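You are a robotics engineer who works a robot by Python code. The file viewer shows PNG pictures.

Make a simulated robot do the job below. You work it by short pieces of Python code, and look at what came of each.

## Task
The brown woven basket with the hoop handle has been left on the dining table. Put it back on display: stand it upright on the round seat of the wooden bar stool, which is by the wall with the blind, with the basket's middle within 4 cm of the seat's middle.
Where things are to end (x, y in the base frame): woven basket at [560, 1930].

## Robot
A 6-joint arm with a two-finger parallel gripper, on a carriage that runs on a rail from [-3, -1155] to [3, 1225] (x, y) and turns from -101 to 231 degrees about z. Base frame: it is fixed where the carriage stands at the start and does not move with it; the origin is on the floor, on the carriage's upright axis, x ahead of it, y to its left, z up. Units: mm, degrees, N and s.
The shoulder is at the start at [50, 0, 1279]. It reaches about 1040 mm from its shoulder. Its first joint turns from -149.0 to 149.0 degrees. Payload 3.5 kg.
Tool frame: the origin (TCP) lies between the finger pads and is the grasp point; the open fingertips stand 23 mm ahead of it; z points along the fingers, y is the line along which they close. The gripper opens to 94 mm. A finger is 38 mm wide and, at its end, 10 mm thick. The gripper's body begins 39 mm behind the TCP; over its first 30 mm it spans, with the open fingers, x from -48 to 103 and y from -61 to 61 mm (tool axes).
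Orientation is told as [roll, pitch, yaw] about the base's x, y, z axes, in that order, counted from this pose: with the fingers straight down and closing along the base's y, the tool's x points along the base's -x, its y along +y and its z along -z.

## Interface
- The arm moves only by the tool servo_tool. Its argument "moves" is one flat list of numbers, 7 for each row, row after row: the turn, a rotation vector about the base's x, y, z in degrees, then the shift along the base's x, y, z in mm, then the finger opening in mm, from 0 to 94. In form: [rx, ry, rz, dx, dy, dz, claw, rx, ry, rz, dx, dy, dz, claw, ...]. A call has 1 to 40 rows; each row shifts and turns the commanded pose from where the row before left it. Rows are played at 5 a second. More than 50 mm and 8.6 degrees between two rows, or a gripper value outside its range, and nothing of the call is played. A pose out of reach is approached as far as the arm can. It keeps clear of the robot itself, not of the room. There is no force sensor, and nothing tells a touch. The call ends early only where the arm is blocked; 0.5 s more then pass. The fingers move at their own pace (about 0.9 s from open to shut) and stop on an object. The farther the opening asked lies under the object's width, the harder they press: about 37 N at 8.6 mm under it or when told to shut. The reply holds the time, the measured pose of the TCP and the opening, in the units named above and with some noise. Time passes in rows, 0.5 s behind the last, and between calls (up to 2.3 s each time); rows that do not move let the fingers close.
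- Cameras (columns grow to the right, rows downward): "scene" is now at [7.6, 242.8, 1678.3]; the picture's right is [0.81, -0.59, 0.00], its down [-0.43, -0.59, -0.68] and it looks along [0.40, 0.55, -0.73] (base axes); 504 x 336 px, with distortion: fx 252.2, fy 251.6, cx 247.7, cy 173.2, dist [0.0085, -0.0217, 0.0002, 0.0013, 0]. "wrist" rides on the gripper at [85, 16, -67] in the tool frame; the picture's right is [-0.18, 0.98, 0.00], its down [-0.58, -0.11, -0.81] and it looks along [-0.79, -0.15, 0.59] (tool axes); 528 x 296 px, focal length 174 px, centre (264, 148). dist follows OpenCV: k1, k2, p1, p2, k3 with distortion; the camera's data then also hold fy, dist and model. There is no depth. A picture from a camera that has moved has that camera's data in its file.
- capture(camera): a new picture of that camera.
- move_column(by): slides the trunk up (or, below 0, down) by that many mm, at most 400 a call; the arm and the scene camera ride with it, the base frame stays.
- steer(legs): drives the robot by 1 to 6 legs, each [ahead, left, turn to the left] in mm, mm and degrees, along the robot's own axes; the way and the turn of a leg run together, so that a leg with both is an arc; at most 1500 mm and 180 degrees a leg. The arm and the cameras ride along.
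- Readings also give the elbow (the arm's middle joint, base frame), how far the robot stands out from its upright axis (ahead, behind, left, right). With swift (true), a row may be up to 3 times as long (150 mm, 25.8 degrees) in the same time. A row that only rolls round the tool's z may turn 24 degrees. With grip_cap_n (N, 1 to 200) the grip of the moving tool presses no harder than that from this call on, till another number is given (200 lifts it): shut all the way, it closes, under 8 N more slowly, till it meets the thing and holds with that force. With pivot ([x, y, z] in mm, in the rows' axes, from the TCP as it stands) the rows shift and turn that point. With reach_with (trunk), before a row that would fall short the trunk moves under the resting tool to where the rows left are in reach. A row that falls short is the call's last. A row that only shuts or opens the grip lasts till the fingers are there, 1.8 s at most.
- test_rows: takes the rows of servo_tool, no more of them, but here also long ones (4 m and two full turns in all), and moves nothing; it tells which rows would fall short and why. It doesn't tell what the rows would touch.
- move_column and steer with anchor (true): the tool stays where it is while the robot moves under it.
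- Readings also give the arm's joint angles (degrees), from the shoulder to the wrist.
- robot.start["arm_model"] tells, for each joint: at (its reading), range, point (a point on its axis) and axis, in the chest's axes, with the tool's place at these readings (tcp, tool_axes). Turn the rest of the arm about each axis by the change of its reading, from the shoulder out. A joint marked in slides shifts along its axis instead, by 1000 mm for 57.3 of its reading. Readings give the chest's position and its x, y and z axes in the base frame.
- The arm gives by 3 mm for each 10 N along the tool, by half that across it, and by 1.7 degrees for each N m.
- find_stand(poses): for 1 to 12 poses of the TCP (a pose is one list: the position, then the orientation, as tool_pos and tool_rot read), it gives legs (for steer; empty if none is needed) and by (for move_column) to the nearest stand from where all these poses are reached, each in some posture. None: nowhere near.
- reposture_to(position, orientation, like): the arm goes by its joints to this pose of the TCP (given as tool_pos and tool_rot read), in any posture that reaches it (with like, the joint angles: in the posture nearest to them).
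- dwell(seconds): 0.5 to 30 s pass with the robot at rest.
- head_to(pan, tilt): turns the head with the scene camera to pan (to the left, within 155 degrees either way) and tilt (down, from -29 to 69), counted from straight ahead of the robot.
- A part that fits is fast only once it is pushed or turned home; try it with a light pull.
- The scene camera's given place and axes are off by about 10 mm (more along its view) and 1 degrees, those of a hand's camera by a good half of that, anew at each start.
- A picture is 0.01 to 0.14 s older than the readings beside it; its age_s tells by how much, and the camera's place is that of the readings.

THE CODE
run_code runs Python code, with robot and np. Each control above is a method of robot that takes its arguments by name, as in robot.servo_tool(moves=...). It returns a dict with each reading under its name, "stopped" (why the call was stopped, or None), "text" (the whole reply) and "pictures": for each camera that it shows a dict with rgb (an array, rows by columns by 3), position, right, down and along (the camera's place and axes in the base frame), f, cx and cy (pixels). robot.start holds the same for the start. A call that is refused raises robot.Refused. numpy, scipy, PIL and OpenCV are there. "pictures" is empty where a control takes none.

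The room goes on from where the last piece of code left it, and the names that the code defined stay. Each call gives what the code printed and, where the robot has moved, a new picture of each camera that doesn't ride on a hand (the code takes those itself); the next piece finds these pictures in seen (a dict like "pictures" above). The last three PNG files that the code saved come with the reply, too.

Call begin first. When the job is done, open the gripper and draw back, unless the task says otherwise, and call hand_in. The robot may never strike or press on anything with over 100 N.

Request:
begin()

```text
The code runs in /workdir/runs/start0.
clock: 0.0
tool_pos: [519.7, 3.0, 1106.1]
tool_rot: [0.0, 0.0, 0.0]
width: 94.0
joint angles: [-0.5, 0.0, 2.0, 2.0, 0.0, -90.0, 0.5]
elbow: [420.6, 3.8, 1276.7]
trunk travel left (down, up): [-804.0, 166.0]
robot x, y, heading: [-0.7, -1.1, -0.0]
stands out: [568.0, 287.0, 1435.0, 1366.0]
chest position: [0.4, -0.3, 1278.9]
chest axes: [[1.0, 0.0, 0.0], [0.0, 1.0, 0.0], [0.0, 0.0, 1.0]]
head pan, tilt: [54.2, 47.1]
at 0 s; pictures: scene
```

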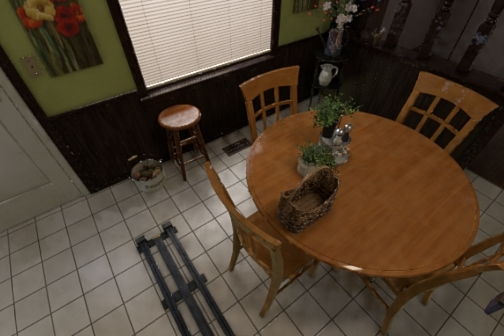

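```python
import json
from PIL import Image
for k,v in robot.start.items():
    if k!='pictures': print(k, v)
p=robot.start['pictures']['scene']
print({k:v for k,v in p.items() if k!='rgb'})
im=Image.fromarray(p['rgb']); im.resize((1512,1008),Image.LANCZOS).save('s0.png')
w=robot.capture(camera='wrist')
print(w['text'])
pw=w['pictures']['wrist']
print({k:v for k,v in pw.items() if k!='rgb'})
Image.fromarray(pw['rgb']).resize((1056,592),Image.LANCZOS).save('w0.png')
```

```text
stopped None
text clock: 0.0
tool_pos: [519.7, 3.0, 1106.1]
tool_rot: [0.0, 0.0, 0.0]
width: 94.0
joint angles: [-0.5, 0.0, 2.0, 2.0, 0.0, -90.0, 0.5]
elbow: [420.6, 3.8, 1276.7]
trunk travel left (down, up): [-804.0, 166.0]
robot x, y, heading: [-0.7, -1.1, -0.0]
stands out: [568.0, 287.0, 1435.0, 1366.0]
chest position: [0.4, -0.3, 1278.9]
chest axes: [[1.0, 0.0, 0.0], [0.0, 1.0, 0.0], [0.0, 0.0, 1.0]]
head pan, tilt: [54.2, 47.1]
clock 0.0
tool_pos [519.7, 3.0, 1106.1]
tool_rot [0.0, 0.0, 0.0]
width 94.0
joint angles [-0.5, 0.0, 2.0, 2.0, 0.0, -90.0, 0.5]
elbow [420.6, 3.8, 1276.7]
trunk travel left (down, up) [-804.0, 166.0]
robot x, y, heading [-0.7, -1.1, -0.0]
stands out [568.0, 287.0, 1435.0, 1366.0]
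chest position [0.4, -0.3, 1278.9]
chest axes [[1.0, 0.0, 0.0], [0.0, 1.0, 0.0], [0.0, 0.0, 1.0]]
head pan, tilt [54.2, 47.1]
arm_model {'at': [-0.46, 0.0, 2.0, 2.0, -0.01, -89.99, 0.46], 'range': [[-147.0, 147.0], [0.0, 0.0], [0.0, 14.0], [0.0, 14.0], [-164.0, 164.0], [-115.0, 115.0], [-172.0, 172.0]], 'point': [[50.0, 0.0, -110.0], [50.0, 0.0, 0.0], [364.9, 2.5, 0.0], [419.7, 2.9, 0.0], [419.7, 2.9, 0.0], [519.7, 3.7, 0.0], [519.7, 3.7, -65.0]], 'axis': [[0.0, 0.0, -1.0], [0.0, 0.0, 0.0], [1.0, 0.008, 0.0], [1.0, 0.008, 0.0], [1.0, 0.008, 0.0], [0.008, -1.0, 0.0001], [0.0002, -0.0001, -1.0]], 'slides': [False, False, True, True, False, False, False], 'tcp': [519.7, 3.7, -172.0], 'tool_axes': [[-1.0, 0.0, -0.0002], [0.0, 1.0, -0.0001], [0.0002, -0.0001, -1.0]]}
{'position': array([   7.6,  242.8, 1678.3]), 'right': array([ 0.8107, -0.5855,  0.    ]), 'down': array([-0.429 , -0.5941, -0.6805]), 'along': array([ 0.3984,  0.5516, -0.7328]), 'f': 252.2, 'cx': 247.7, 'cy': 173.2, 'fy': 251.6, 'dist': array([ 0.0085, -0.0217,  0.0002,  0.0013,  0.    ]), 'model': 'radial', 'age_s': 0.021}
taken
{'position': array([ 435.7,   19.9, 1172.2]), 'right': array([ 1.831e-01,  9.831e-01, -5.000e-04]), 'down': array([ 0.5821, -0.108 ,  0.8058]), 'along': array([ 0.7921, -0.148 , -0.5921]), 'f': 174.5, 'cx': 264.0, 'cy': 148.0, 'age_s': 0.055}
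at 0 s; pictures: s0.png, w0.png
```

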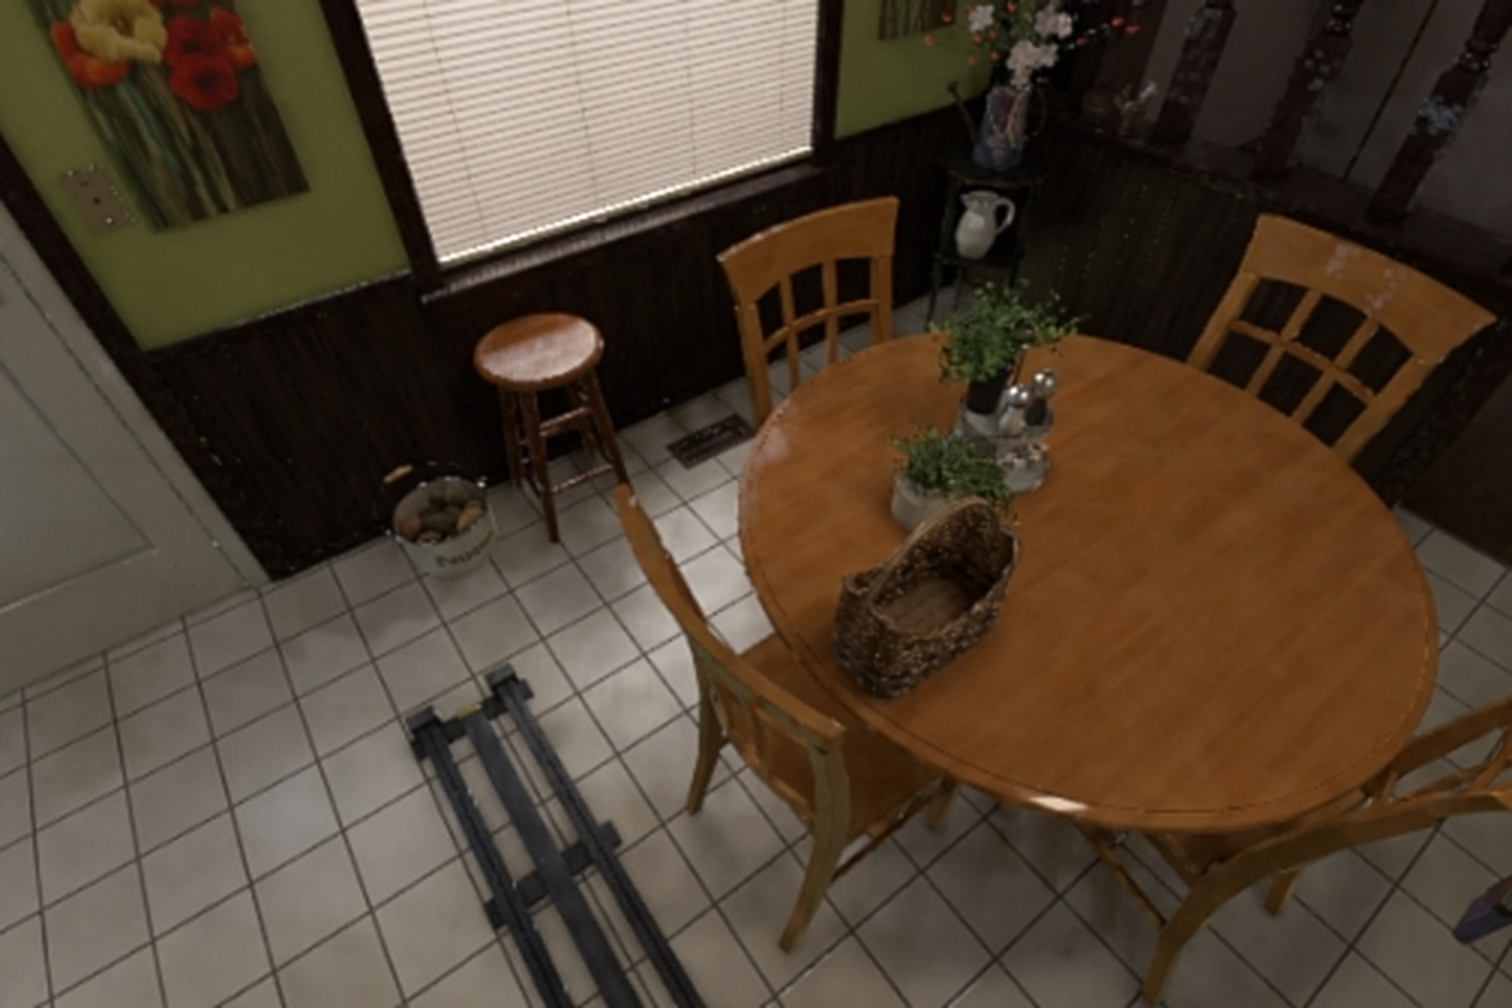

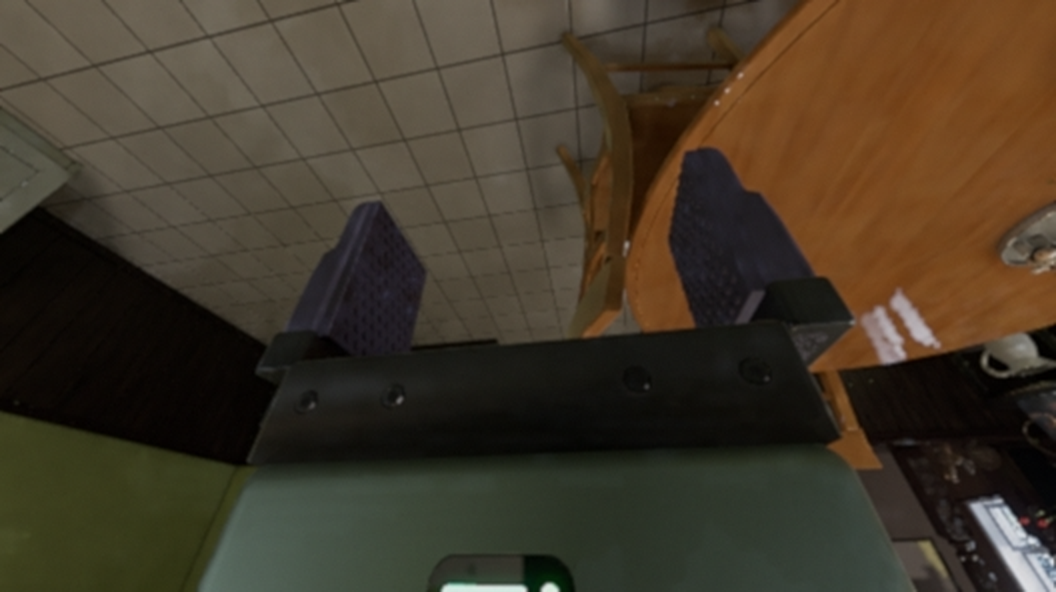

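```python
import cv2
from scipy.spatial.transform import Rotation as Rot
np.set_printoptions(precision=1,suppress=True,linewidth=160)
def ray(p,u,v):
    fx=p['f']; fy=p.get('fy',fx)
    if 'dist' in p:
        K=np.array([[fx,0,p['cx']],[0,fy,p['cy']],[0,0,1.]])
        x,y=cv2.undistortPoints(np.array([[[u,v]]],float),K,np.array(p['dist'],float))[0,0]
    else:
        x=(u-p['cx'])/fx; y=(v-p['cy'])/fy
    d=x*np.array(p['right'])+y*np.array(p['down'])+np.array(p['along'])
    return np.array(p['position'],float), d/np.linalg.norm(d)
def onz(p,u,v,z):
    o,d=ray(p,u,v); return o+d*(z-o[2])/d[2]
def proj(p,P):
    P=np.atleast_2d(np.array(P,float))-np.array(p['position'])
    X=P@np.array(p['right']);Y=P@np.array(p['down']);Z=P@np.array(p['along'])
    x=X/Z;y=Y/Z
    if 'dist' in p:
        k1,k2,p1,p2,k3=p['dist']; r2=x*x+y*y; f=1+k1*r2+k2*r2**2+k3*r2**3
        x,y=x*f+2*p1*x*y+p2*(r2+2*x*x), y*f+p1*(r2+2*y*y)+2*p2*x*y
    return np.stack([p['f']*x+p['cx'],p.get('fy',p['f'])*y+p['cy']],-1)
def tri(obs):
    A=np.zeros((3,3));b=np.zeros(3);R=[]
    for p,u,v in obs:
        o,d=ray(p,u,v);M=np.eye(3)-np.outer(d,d);A+=M;b+=M@o;R.append((o,M))
    X=np.linalg.solve(A,b)
    return X,[round(float(np.linalg.norm(M@(X-o))),1) for o,M in R]
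def crop(p,box,s,name,grid=10,gain=1.0,pts=None,gamma=1.0):
    from PIL import ImageDraw
    x0,y0,x1,y1=box
    a=(255*(np.clip(p['rgb'].astype(float)*gain/255,0,1))**gamma).astype(np.uint8)
    im=Image.fromarray(a).crop(box).resize(((x1-x0)*s,(y1-y0)*s),Image.BICUBIC)
    d=ImageDraw.Draw(im)
    if grid:
        for x in range((x0//grid+1)*grid,x1,grid):
            X=(x-x0+.5)*s; d.line([X,0,X,8],fill=(0,255,255)); d.text((X+2,8),str(x),fill=(0,255,255))
        for y in range((y0//grid+1)*grid,y1,grid):
            Y=(y-y0+.5)*s; d.line([0,Y,8,Y],fill=(0,255,255)); d.text((10,Y-5),str(y),fill=(0,255,255))
        for x in range((x0//grid+1)*grid,x1,grid):
            for y in range((y0//grid+1)*grid,y1,grid):
                X=(x-x0+.5)*s;Y=(y-y0+.5)*s; d.ellipse([X-1,Y-1,X+1,Y+1],fill=(0,255,255))
    if pts is not None:
        for u,v in pts:
            X=(u-x0+.5)*s;Y=(v-y0+.5)*s; d.ellipse([X-2,Y-2,X+2,Y+2],fill=(255,0,255))
    if name: im.save(name)
    return im
S0=robot.start['pictures']['scene']
for n,(u,v),zs in [('stool',(180,116),[600,650,700,750]),('basket',(308,205),[750,800]),('chairtopL',(208,163),[900,950,1000]),('chairtopR',(280,243),[900,950,1000]),('leg',(262,316),[0]),('leg2',(231,270),[0]),('stoolleg',(185,180),[0])]:
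    print(n,[onz(S0,u,v,z) for z in zs])
for rows in ([0,0,0,0,0,50,94],[0,0,0,0,0,-200,94],[0,0,0,400,0,0,94],[0,0,0,-100,0,0,94],[0,-90,0,0,0,0,94]):
    print(rows, robot.test_rows(moves=rows)['text'])
crop(S0,(260,140,360,250),9,'c0.png',gamma=0.7)
```

```text
stool [array([ 526.5, 1817.1,  600. ]), array([ 502.4, 1744.1,  650. ]), array([ 478.4, 1671.1,  700. ]), array([ 454.3, 1598.1,  750. ])]
basket [array([617.4, 624.7, 750. ]), array([584.5, 604.2, 800. ])]
chairtopL [array([325.6, 979.9, 900. ]), array([305.2, 932.6, 950. ]), array([ 284.7,  885.2, 1000. ])]
chairtopR [array([331.2, 506.5, 900. ]), array([310.5, 489.5, 950. ]), array([ 289.7,  472.6, 1000. ])]
leg [array([308.8, 515.6,   0. ])]
leg2 [array([310.9, 853.9,   0. ])]
stoolleg [array([ 421.3, 1764.7,    0. ])]
[0, 0, 0, 0, 0, 50, 94] would fall short: row 1 (row 1: the arm can't take that pose from this posture; short by 51.0 mm and 0.0 degrees; the last pose is in reach with the trunk moved by 50.0 mm; with reach_with the robot looks for a place from which the rows are in reach)
[0, 0, 0, 0, 0, -200, 94] would fall short: row 1 (row 1: the arm can't take that pose from this posture; short by 199.0 mm and 0.0 degrees; the last pose is in reach with the trunk moved by -200.0 mm; with reach_with the robot looks for a place from which the rows are in reach)
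[0, 0, 0, 400, 0, 0, 94] every row is in reach
[0, 0, 0, -100, 0, 0, 94] would fall short: row 1 (row 1: joint 2, 3 at its end (1 is at the shoulder); short by 38.0 mm and 0.0 degrees; no clear posture reaches the last pose from here; with reach_with the robot looks for a place from which the rows are in reach)
[0, -90, 0, 0, 0, 0, 94] would fall short: row 1 (row 1: the arm can't take that pose from this posture; short by 2.0 mm and 82.0 degrees; no clear posture reaches the last pose from here; with reach_with the robot looks for a place from which the rows are in reach)
at 0 s; pictures: scene, c0.png
```

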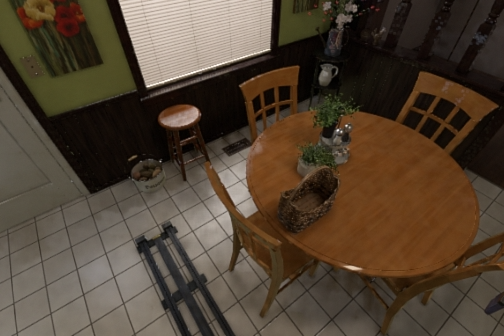

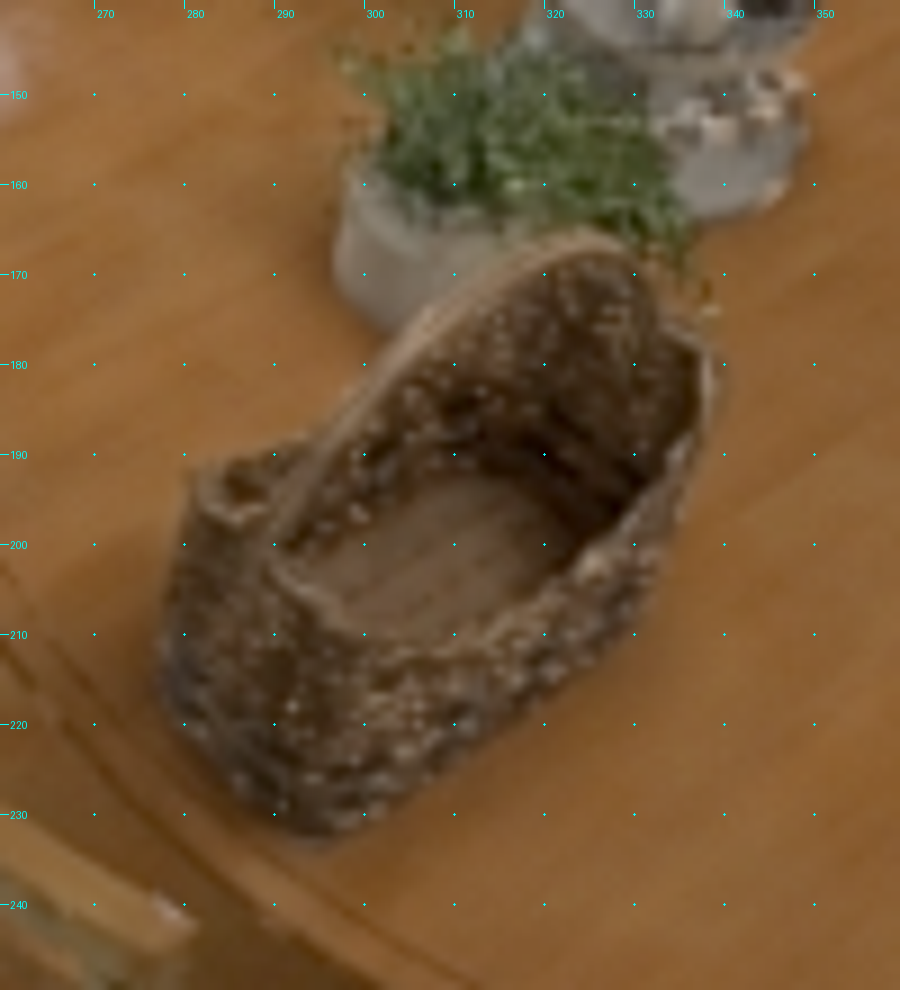

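```python
def st(r):
    print({k:r[k] for k in ['stopped','clock','tool_pos','tool_rot','width','joint angles','robot x, y, heading','trunk travel left (down, up)','stands out']})
def cap(c='scene'):
    return robot.capture(camera=c)['pictures'][c]
def big(p,name,s=3,gamma=0.8):
    h,w=p['rgb'].shape[:2]
    return crop(p,(0,0,w,h),s,name,grid=50,gamma=gamma)
r=robot.move_column(by=160); st(r)
S1=cap(); print(S1['position'])
r=robot.head_to(pan=0,tilt=60); st(r)
S2=cap(); print(S2['position'])
r=robot.head_to(pan=-90,tilt=69); 
S3=cap(); print(S3['position'])
big(S1,'a.png',2);big(S2,'b.png',2);big(S3,'c.png',2)
```

```text
{'stopped': None, 'clock': 2.1, 'tool_pos': [519.4, 3.2, 1269.5], 'tool_rot': [0.0, 0.0, 0.0], 'width': 94.0, 'joint angles': [-0.5, 0.0, 2.0, 2.0, 0.0, -90.0, 0.5], 'robot x, y, heading': [-0.7, -1.1, -0.0], 'trunk travel left (down, up)': [-964.0, 6.0], 'stands out': [568.0, 287.0, 1435.0, 1366.0]}
[   7.4  242.7 1839.3]
{'stopped': None, 'clock': 3.8, 'tool_pos': [519.4, 2.8, 1267.4], 'tool_rot': [0.0, 0.0, 0.0], 'width': 94.0, 'joint angles': [-0.5, 0.0, 2.0, 2.0, 0.0, -90.0, 0.5], 'robot x, y, heading': [-0.7, -1.1, -0.0], 'trunk travel left (down, up)': [-964.0, 6.0], 'stands out': [568.0, 287.0, 1435.0, 1366.0]}
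[  29.1  170.  1820. ]
[ -45.   108.5 1809.7]
at 6 s; pictures: scene, a.png, b.png, c.png
```

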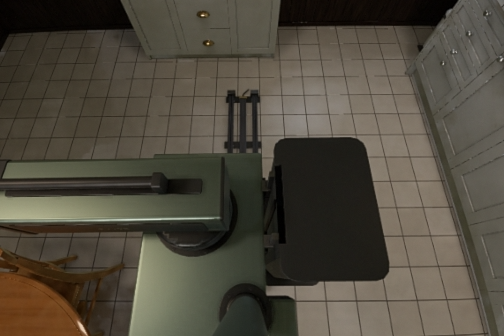

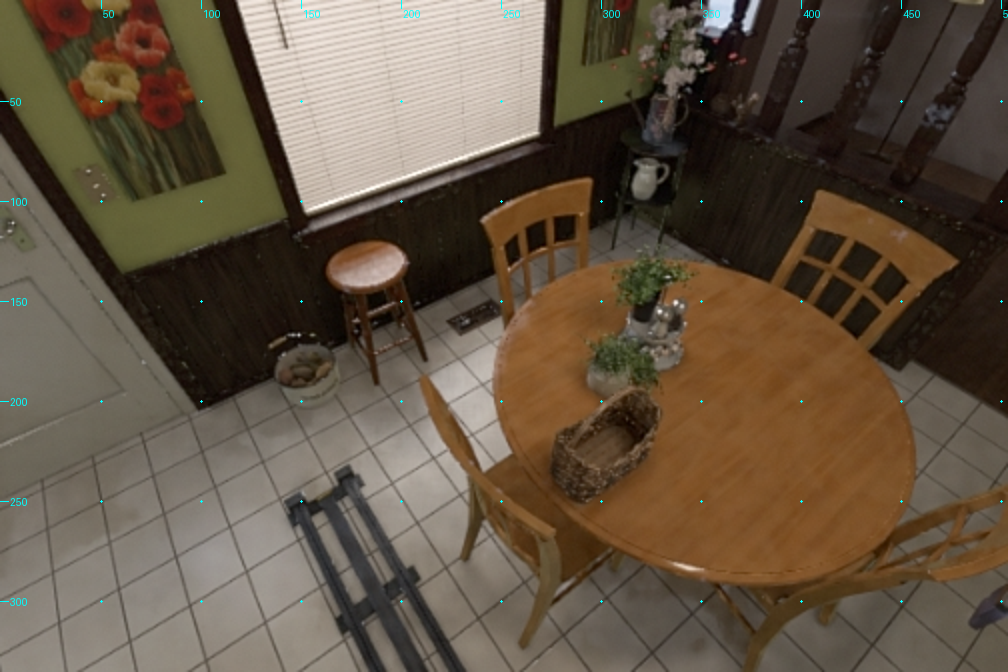

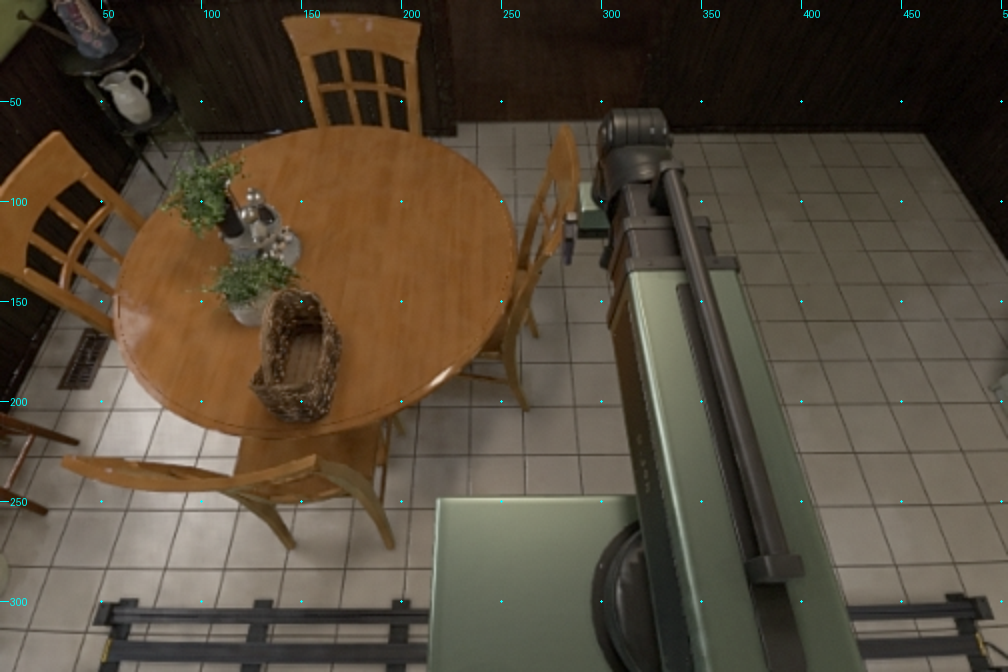

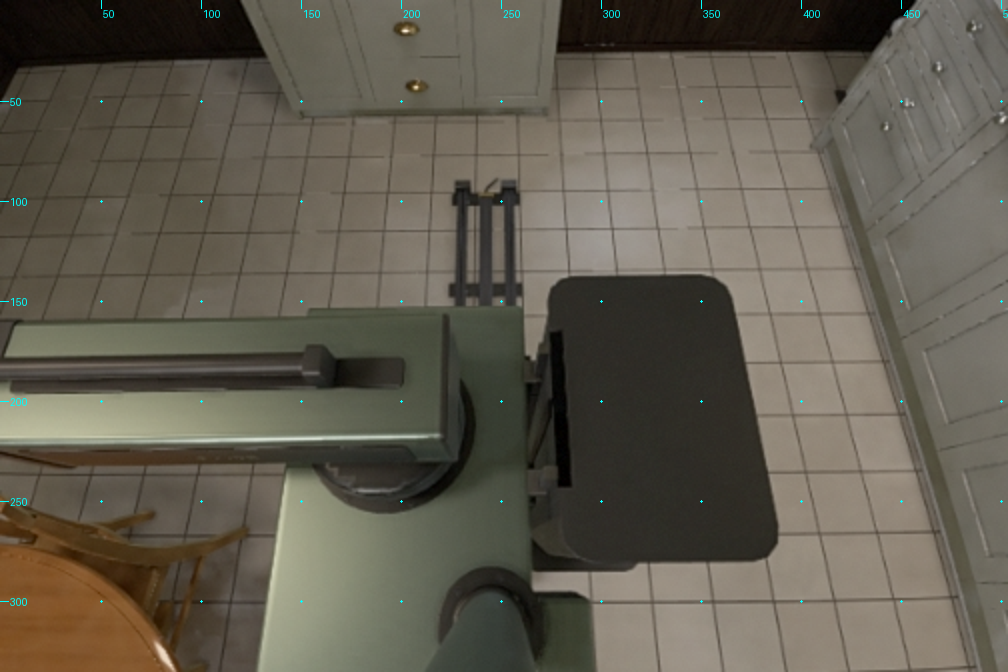

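```python
r=robot.head_to(pan=10,tilt=55)
r=robot.steer(legs=[[0,400,0]]); st(r)
S4=cap(); print(S4['position'])
W4=cap('wrist')
big(S4,'a.png',2); big(W4,'b.png',2)
```

```text
{'stopped': None, 'clock': 10.7, 'tool_pos': [520.9, 401.0, 1267.5], 'tool_rot': [0.0, 0.0, 0.0], 'width': 94.0, 'joint angles': [-0.5, 0.0, 2.0, 2.0, 0.0, -90.0, 0.5], 'robot x, y, heading': [1.4, 396.9, -0.3], 'trunk travel left (down, up)': [-964.0, 6.0], 'stands out': [568.0, 287.0, 1037.0, 1764.0]}
[  35.3  582.7 1826.8]
at 11 s; pictures: scene, a.png, b.png
```

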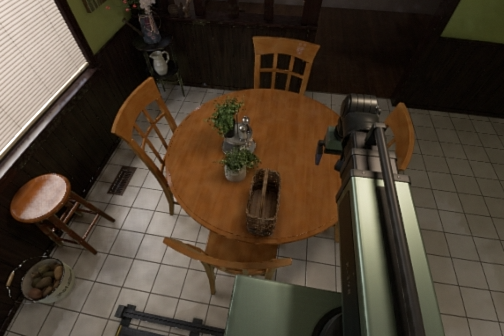

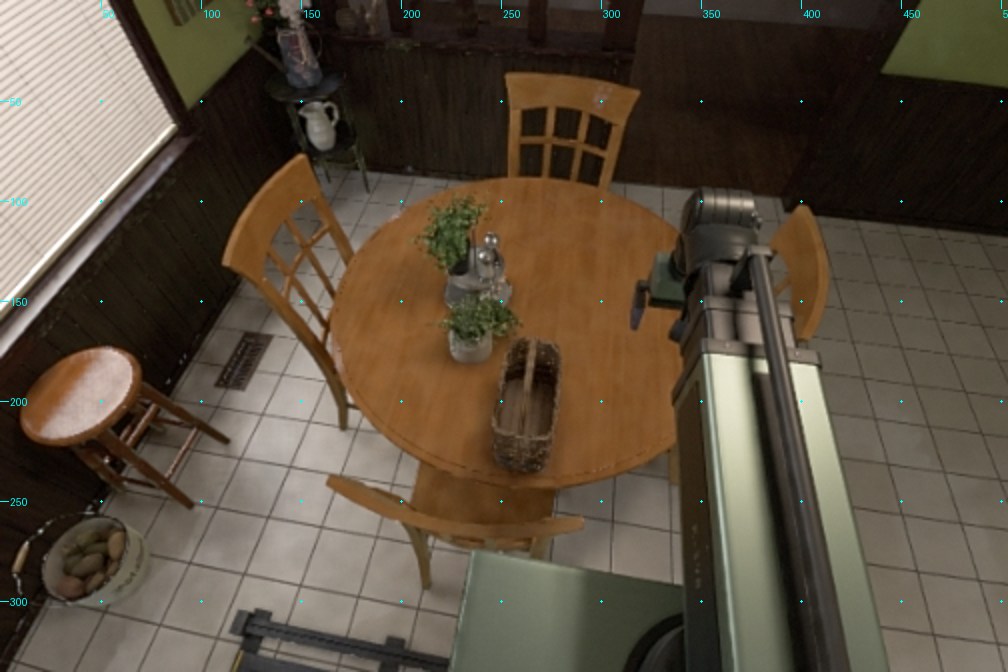

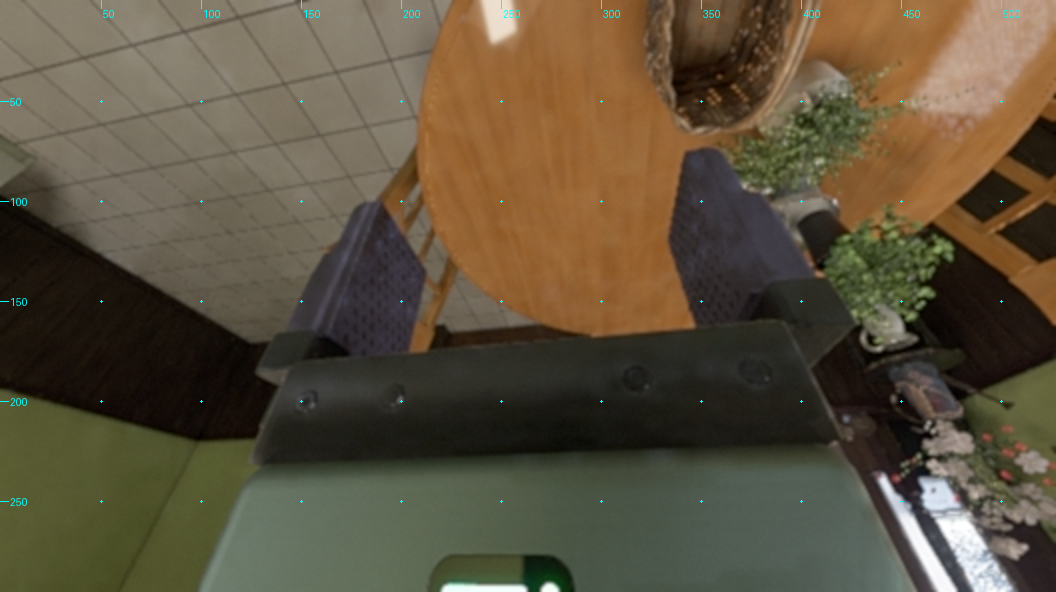

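```python
r=robot.steer(legs=[[0,400,0]]); st(r)
r=robot.head_to(pan=0,tilt=55)
S5=cap(); W5=cap('wrist')
r=robot.steer(legs=[[0,400,0]]); st(r)
S6=cap(); W6=cap('wrist')
r=robot.head_to(pan=45,tilt=55)
S7=cap()
big(S5,'a.png',2); big(S6,'b.png',2); big(W5,'c.png',2)
```

```text
{'stopped': None, 'clock': 13.4, 'tool_pos': [521.6, 792.9, 1266.8], 'tool_rot': [0.0, 0.0, 0.0], 'width': 94.0, 'joint angles': [-0.5, 0.0, 2.0, 2.0, 0.0, -90.0, 0.5], 'robot x, y, heading': [1.9, 792.0, -0.4], 'trunk travel left (down, up)': [-964.0, 6.0], 'stands out': [568.0, 287.0, 645.0, 2155.0]}
{'stopped': None, 'clock': 17.3, 'tool_pos': [521.7, 1188.7, 1267.2], 'tool_rot': [0.0, 0.1, -0.3], 'width': 94.0, 'joint angles': [-0.5, 0.0, 2.0, 2.0, 0.0, -90.0, 0.5], 'robot x, y, heading': [0.6, 1188.0, -0.3], 'trunk travel left (down, up)': [-964.0, 6.0], 'stands out': [568.0, 287.0, 248.0, 2553.0]}
at 19 s; pictures: scene, a.png, b.png, c.png
```

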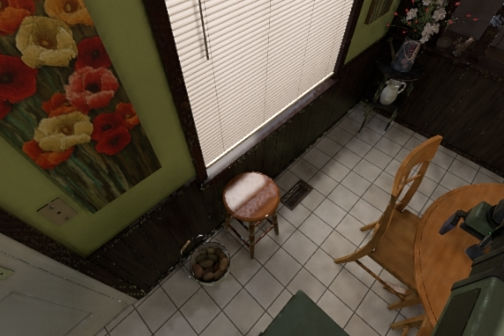

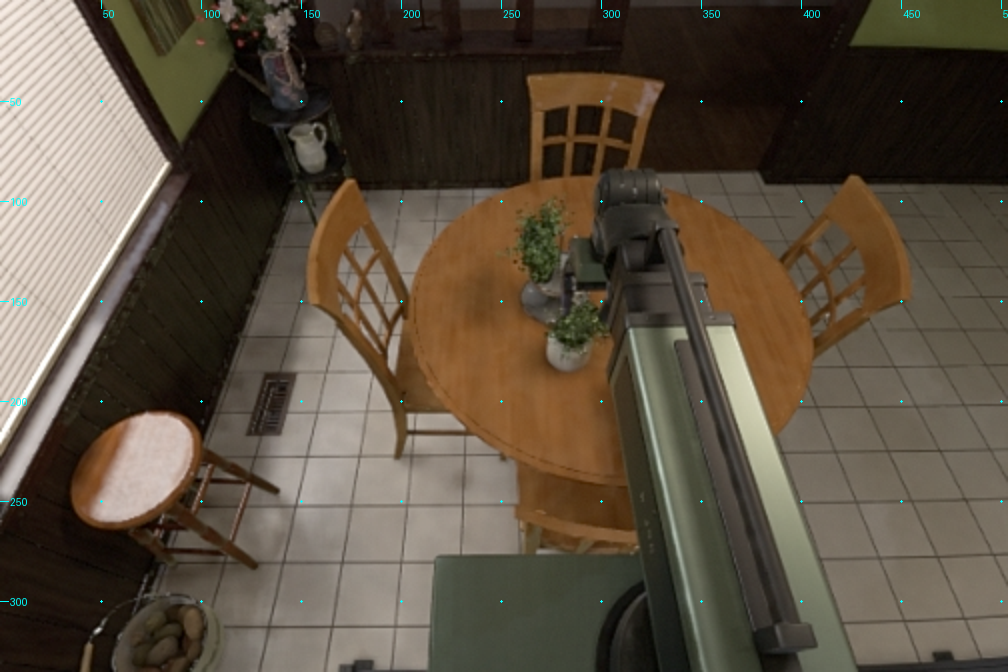

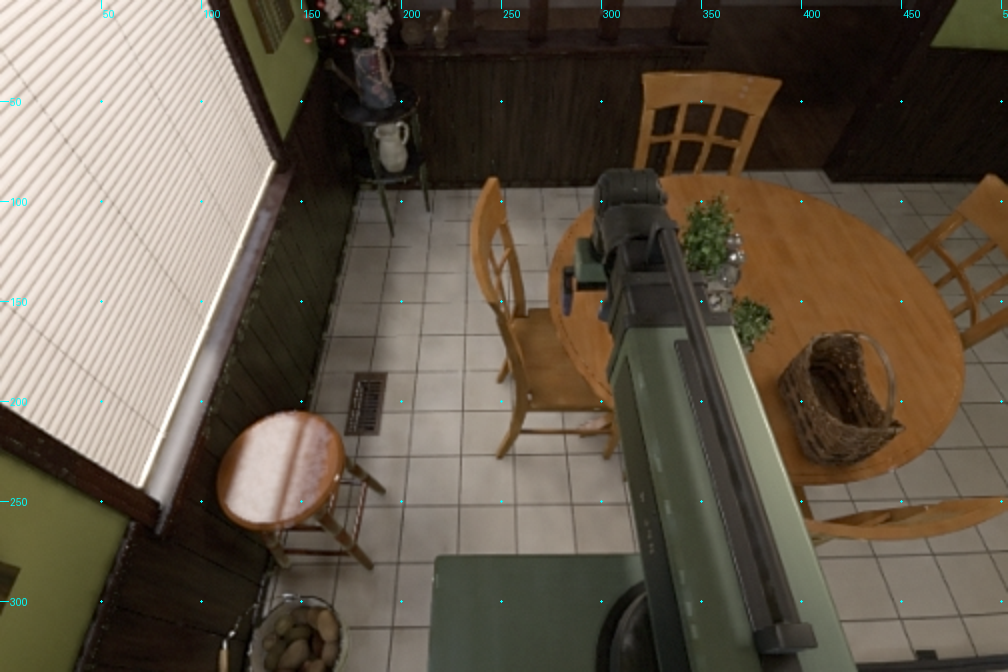

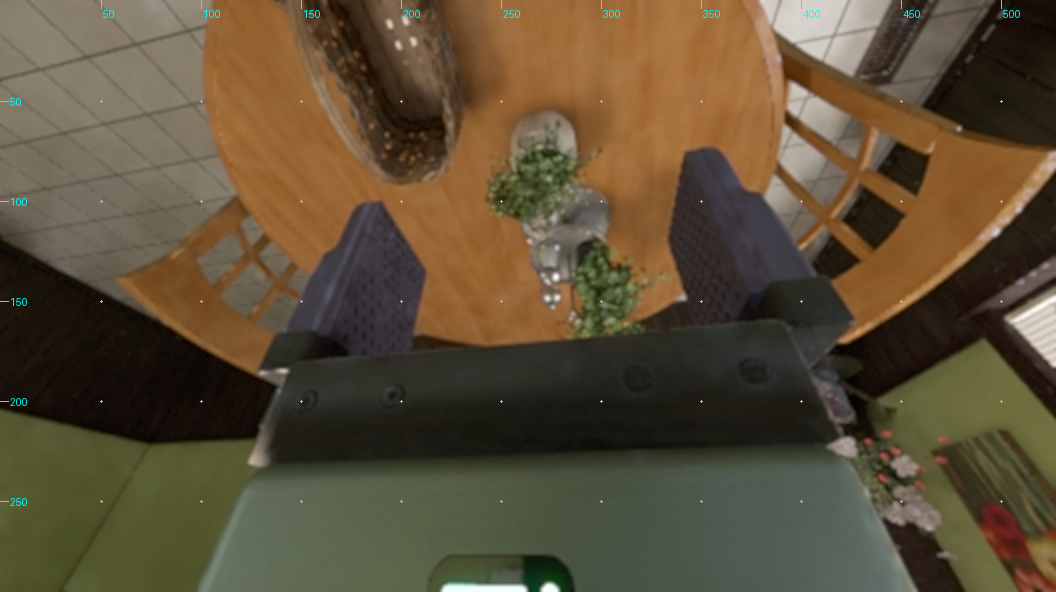

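```python
def sheet(ims,name):
    W=sum(i.width for i in ims);H=max(i.height for i in ims)
    o=Image.new('RGB',(W,H));x=0
    for i in ims:o.paste(i,(x,0));x+=i.width
    o.save(name)
sheet([crop(S0,(150,95,215,145),8,None,gamma=.7),crop(S4,(0,165,80,230),8,None,gamma=.7)],'a.png')
sheet([crop(S6,(100,195,185,275),8,None,gamma=.7),crop(S7,(212,162,292,232),8,None,gamma=.7)],'b.png')
sheet([crop(S4,(235,160,295,245),9,None,gamma=.7),crop(S6,(380,155,465,240),9,None,gamma=.7)],'c.png')
```

```text
at 19 s; pictures: a.png, b.png, c.png
```

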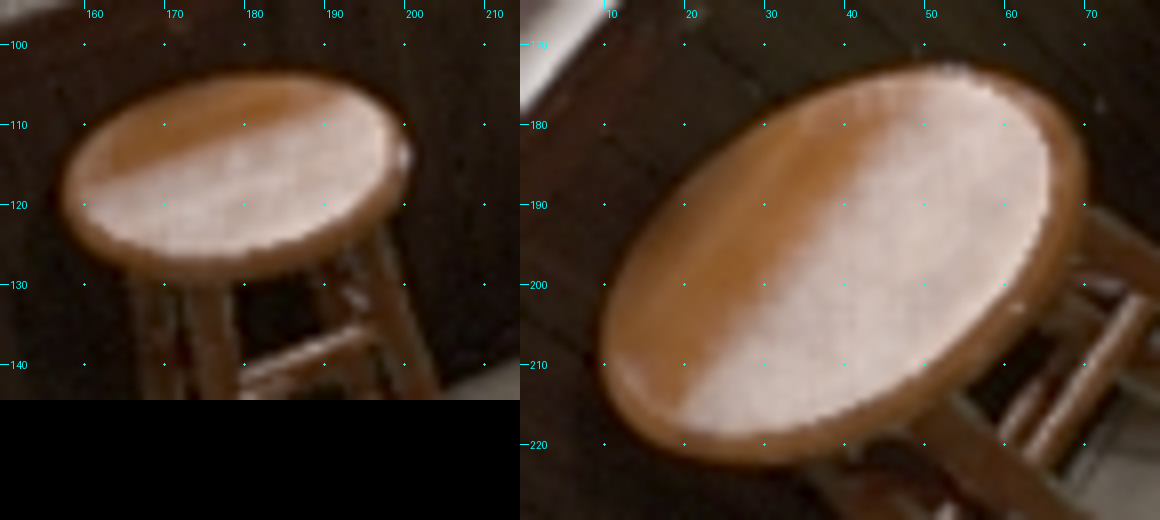

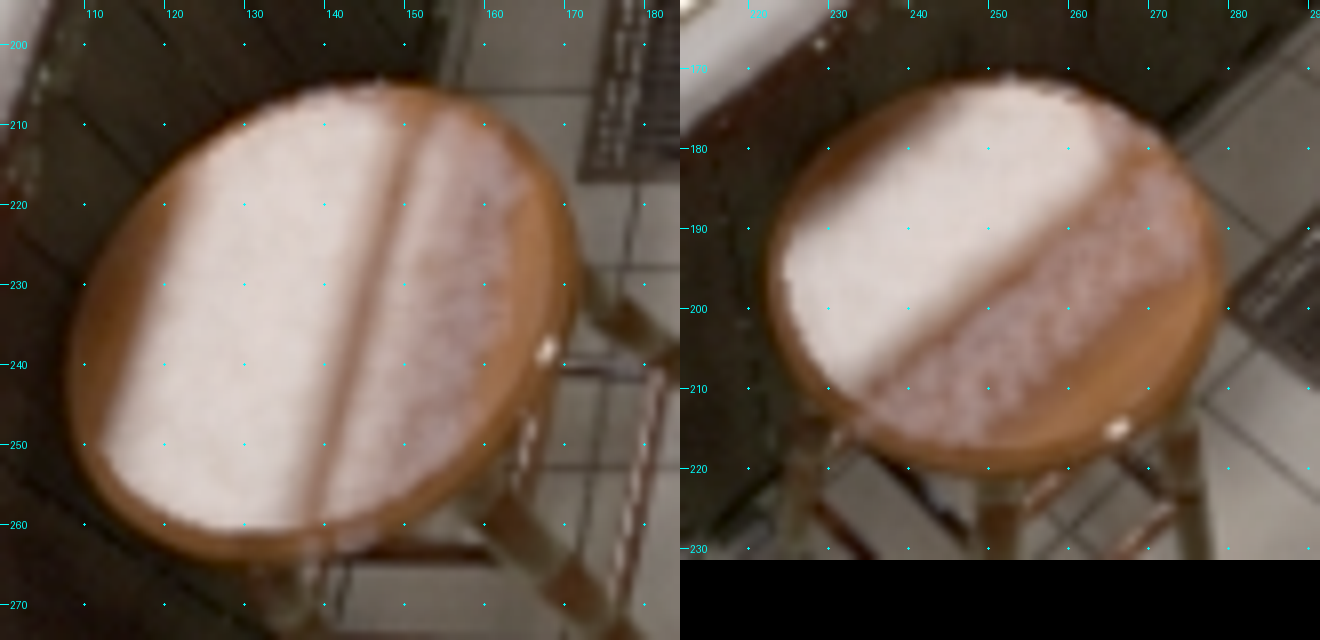

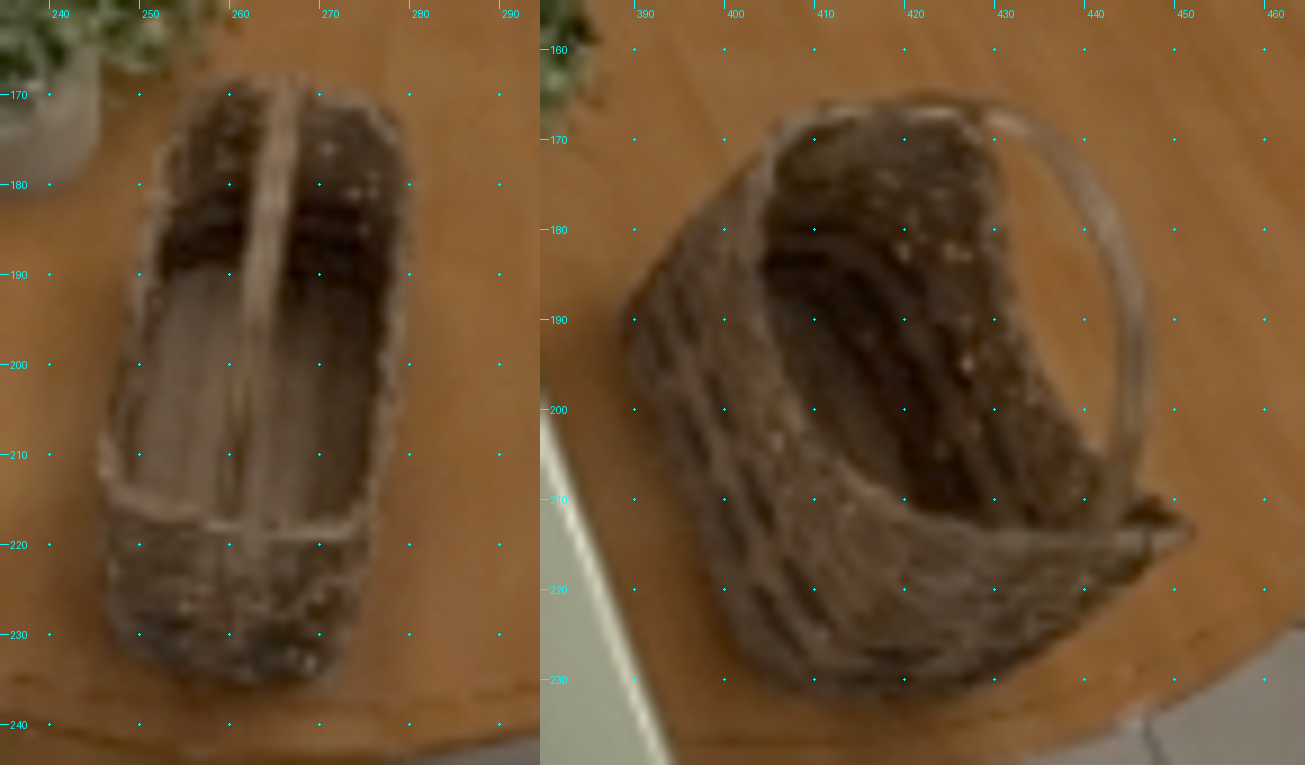

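```python
print('seat',tri([(S0,178.7,115),(S4,39,196),(S6,139,233),(S7,250.7,194.5)]))
print('hoop near end',tri([(S0,289.5,201),(S4,262.5,218),(S6,442,214),(S2,133,193)]))
print('hoop far end',tri([(S0,331,173),(S4,266,170),(S6,420,167)]))
views={'S0':S0,'S1':S1,'S2':S2,'S4':S4,'S5':S5,'S6':S6,'S7':S7}
sift=cv2.SIFT_create(contrastThreshold=0.015)
def feats(p):
    g=cv2.cvtColor(p['rgb'],cv2.COLOR_RGB2GRAY); g=(255*(g/255.)**0.7).astype(np.uint8)
    g=cv2.resize(g,None,fx=2,fy=2,interpolation=cv2.INTER_CUBIC)
    k,d=sift.detectAndCompute(g,None)
    return np.array([((x.pt[0]-0.25+.5)/2-.5,(x.pt[1]-0.25+.5)/2-.5) for x in k]),d
def norm_pts(p,uv):
    K=np.array([[p['f'],0,p['cx']],[0,p.get('fy',p['f']),p['cy']],[0,0,1.]])
    return cv2.undistortPoints(np.array(uv,float).reshape(-1,1,2),K,np.array(p.get('dist',np.zeros(5)),float)).reshape(-1,2)
def Rc(p): return np.stack([p['right'],p['down'],p['along']],1)
def epi(pa,pb,xa,xb,w=np.zeros(3),t=np.zeros(3)):
    dR=Rot.from_rotvec(np.radians(w)).as_matrix()
    da=(Rc(pa)@dR@np.c_[xa,np.ones(len(xa))].T).T; db=(Rc(pb)@dR@np.c_[xb,np.ones(len(xb))].T).T
    da/=np.linalg.norm(da,axis=1)[:,None]; db/=np.linalg.norm(db,axis=1)[:,None]
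    b=(pb['position']+Rc(pb)@t)-(pa['position']+Rc(pa)@t); b/=np.linalg.norm(b)
    na=np.cross(b,da); nb=np.cross(b,db)
    return np.sum(na*db,1)/np.sqrt(np.sum(na**2,1)+np.sum(nb**2,1))*252
F={k:feats(p) for k,p in views.items()}
bf=cv2.BFMatcher()
M=[]
ks=list(views)
for i in range(len(ks)):
    for j in range(i+1,len(ks)):
        a,b=ks[i],ks[j]
        if np.linalg.norm(views[a]['position']-views[b]['position'])<50: continue
        m=[x for x,y in bf.knnMatch(F[a][1],F[b][1],k=2) if x.distance<0.7*y.distance]
        if len(m)<5: continue
        xa=norm_pts(views[a],F[a][0][[x.queryIdx for x in m]]); xb=norm_pts(views[b],F[b][0][[x.trainIdx for x in m]])
        e=epi(views[a],views[b],xa,xb); ok=np.abs(e)<8
        print(a,b,len(m),ok.sum(),np.median(e[ok]).round(2) if ok.any() else None)
        if ok.sum()>4: M.append((a,b,xa[ok],xb[ok]))
from scipy.optimize import least_squares
def res(x):
    return np.concatenate([epi(views[a],views[b],xa,xb,x[:3],x[3:]) for a,b,xa,xb in M]+[x[3:]/8,x[:3]/1])
s=least_squares(res,np.zeros(6),loss='cauchy',f_scale=0.5)
print(np.round(s.x,2).tolist(),np.median(np.abs(res(np.zeros(6)))),np.median(np.abs(s.fun)))
```

```text
seat (array([ 556.6, 1933.9,  533. ]), [0.2, 6.4, 3.5, 6.9])
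hoop near end (array([453.8, 604.2, 939.3]), [5.1, 6.1, 8.9, 9.7])
hoop far end (array([680.1, 609.1, 942.4]), [5.0, 7.2, 6.2])
S0 S1 360 308 -0.09
S0 S2 106 65 0.05
S0 S4 97 51 0.98
S0 S5 83 31 1.08
S0 S6 89 22 -0.09
S0 S7 75 34 -0.5
S1 S2 119 62 -1.13
S1 S4 105 57 1.01
S1 S5 75 23 0.87
S1 S6 103 25 0.07
S1 S7 104 66 -0.4
S2 S4 86 55 -0.42
S2 S5 65 27 -0.44
S2 S6 64 16 -0.28
S2 S7 35 0 None
S4 S5 125 79 -0.17
S4 S6 82 37 -0.59
S4 S7 50 14 -1.83
S5 S6 161 89 0.04
S5 S7 52 17 -1.37
S6 S7 146 96 -0.93
[0.47, -0.39, 0.67, 16.36, 0.96, -5.19] 0.5742716131496418 0.20338260998505192
at 19 s; pictures: none, as the robot has not moved
```

```python
CS=s.x.copy()
def cor(p,x=None):
    x=CS if x is None else x
    q=dict(p);R=Rc(p);R2=R@Rot.from_rotvec(np.radians(x[:3])).as_matrix()
    q['position']=p['position']+R@x[3:];q['right'],q['down'],q['along']=R2.T
    return q
C={k:cor(p) for k,p in views.items()}
def T(*a): return tri([(C[k],u,v) for k,u,v in a])
print('seat',T(('S0',178.7,115),('S4',39,196),('S6',139,233),('S7',250.7,194.5)))
print('hoop near end',T(('S0',289.5,201),('S4',262.5,218),('S6',442,214)))
print('hoop far end',T(('S0',331,173),('S4',266,170),('S6',420,167)))
print('stool foot',T(('S0',185,180),('S4',95.5,253),('S5',128,283.5),('S6',186,284)))
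print('chair L',T(('S0',207,162.5),('S4',164,239),('S2',31,229.5)))
print('chair R',T(('S0',280.5,242),('S4',291,259),('S2',158,227.5)))
# triangulate the matches, to see floor and table levels
P=[]
for a,b,xa,xb in M:
    if np.linalg.norm(C[a]['position']-C[b]['position'])<350: continue
    e=epi(views[a],views[b],xa,xb,CS[:3],CS[3:])
    for p1,p2,ee in zip(xa,xb,e):
        if abs(ee)>0.6: continue
        A=np.zeros((3,3));bb=np.zeros(3)
        for k,x in((a,p1),(b,p2)):
            d=Rc(C[k])@np.r_[x,1];d/=np.linalg.norm(d);Mx=np.eye(3)-np.outer(d,d);A+=Mx;bb+=Mx@C[k]['position']
        P.append(np.linalg.solve(A,bb))
P=np.array(P);fl=P[np.abs(P[:,2])<80];print(len(fl),np.median(fl[:,2]));print(fl[:30])
# hoop in plane y=607
for u,v in [(420,167),(430,168),(437,173),(442,180),(445,188),(445.5,196),(445,204),(443,211)]:
    o,d=ray(C['S6'],u,v);print('S6',o+d*(607-o[1])/d[1])
for u,v in [(329,169),(324,166.5),(318,168),(311,172),(304,178),(297,188),(291,197)]:
    o,d=ray(C['S0'],u,v);print('S0',o+d*(607-o[1])/d[1])
```

```text
seat (array([ 563.3, 1926.7,  561.1]), [1.8, 0.9, 2.3, 1.3])
hoop near end (array([461.8, 595.1, 937.8]), [2.8, 3.9, 1.7])
hoop far end (array([682.1, 601.6, 948.8]), [4.1, 5.4, 2.1])
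stool foot (array([ 421.7, 1773. ,   23.3]), [6.3, 1.5, 2.8, 4.6])
chair L (array([305.6, 922.1, 975.7]), [2.4, 0.6, 2.0])
chair R (array([309.9, 476.7, 976.8]), [3.4, 1.3, 3.0])
66 8.793062785552216
[[ 292.5 1875.    58.7]
 [  89.2 1376.3   59.1]
 [  65.4 1286.6    8.6]
 [ 350.  1896.9    6.1]
 [ 165.1 1383.2   -2.7]
 [ 141.5 1324.2    0.3]
 [ 120.   972.4   21.4]
 [ 134.   891.8    8.7]
 [ 169.   910.    10.3]
 [ 940.8 1959.7  -10.2]
 [ 427.6 1783.6   30.8]
 [ 438.3 1760.2   11.6]
 [ 854.9 1893.7  -18. ]
 [ 899.  1912.7   16.4]
 [ 439.3 1762.1    9.5]
 [ 426.6 1780.7   37.1]
 [-527.4 2141.8   17.7]
 [ 428.  1780.8   30.8]
 [ 455.8 1791.5    2.6]
 [ 937.4 1956.4   -5.5]
 [ 829.2 1896.3    4.8]
 [ 903.1 1915.2    8.8]
 [ 845.7 1883.3    0.5]
 [ 695.  1791.9    3.4]
 [  99.  1464.6   72.3]
 [ 901.1 1853.5  -31.6]
 [ 128.6 1424.5   61.2]
 [  95.4 1361.6   78.4]
 [ 164.1 1367.7   32. ]
 [ 143.1 1326.3   -4.8]]
S6 [674.9 607.  957.8]
S6 [ 635.6  607.  1003.4]
S6 [ 597.1  607.  1022.4]
S6 [ 560.8  607.  1027.4]
S6 [ 528.4  607.  1021.8]
S6 [ 503.  607. 1006.]
S6 [480.1 607.  985.9]
S6 [463.4 607.  961.3]
S0 [675.9 607.  968.3]
S0 [ 636.1  607.  1006.2]
S0 [ 600.2  607.  1020. ]
S0 [ 563.8  607.  1021.6]
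S0 [ 531.1  607.  1011. ]
S0 [503.2 607.  975.2]
S0 [479.  607.  940.6]
at 19 s; pictures: none, as the robot has not moved
```

```python
r=robot.steer(legs=[[0,-590,0]]); st(r)
r=robot.head_to(pan=-5,tilt=55)
W8=cap('wrist');S8=cap()
r=robot.move_column(by=-120); st(r)
W9=cap('wrist');S9=cap()
big(W8,'a.png',2); big(W9,'b.png',2);big(S9,'c.png',2)
```

```text
{'stopped': None, 'clock': 22.4, 'tool_pos': [521.4, 589.8, 1266.7], 'tool_rot': [0.0, 0.0, -0.5], 'width': 94.0, 'joint angles': [-0.5, 0.0, 2.0, 2.0, 0.0, -90.0, 0.5], 'robot x, y, heading': [3.2, 589.7, -0.8], 'trunk travel left (down, up)': [-964.0, 6.0], 'stands out': [568.0, 287.0, 844.0, 1957.0]}
{'stopped': None, 'clock': 25.7, 'tool_pos': [520.9, 590.7, 1146.0], 'tool_rot': [0.0, 0.0, -0.5], 'width': 94.0, 'joint angles': [-0.5, 0.0, 2.0, 2.0, 0.0, -90.0, 0.5], 'robot x, y, heading': [3.2, 589.3, -0.8], 'trunk travel left (down, up)': [-844.0, 126.0], 'stands out': [568.0, 287.0, 845.0, 1957.0]}
at 26 s; pictures: scene, a.png, b.png, c.png
```

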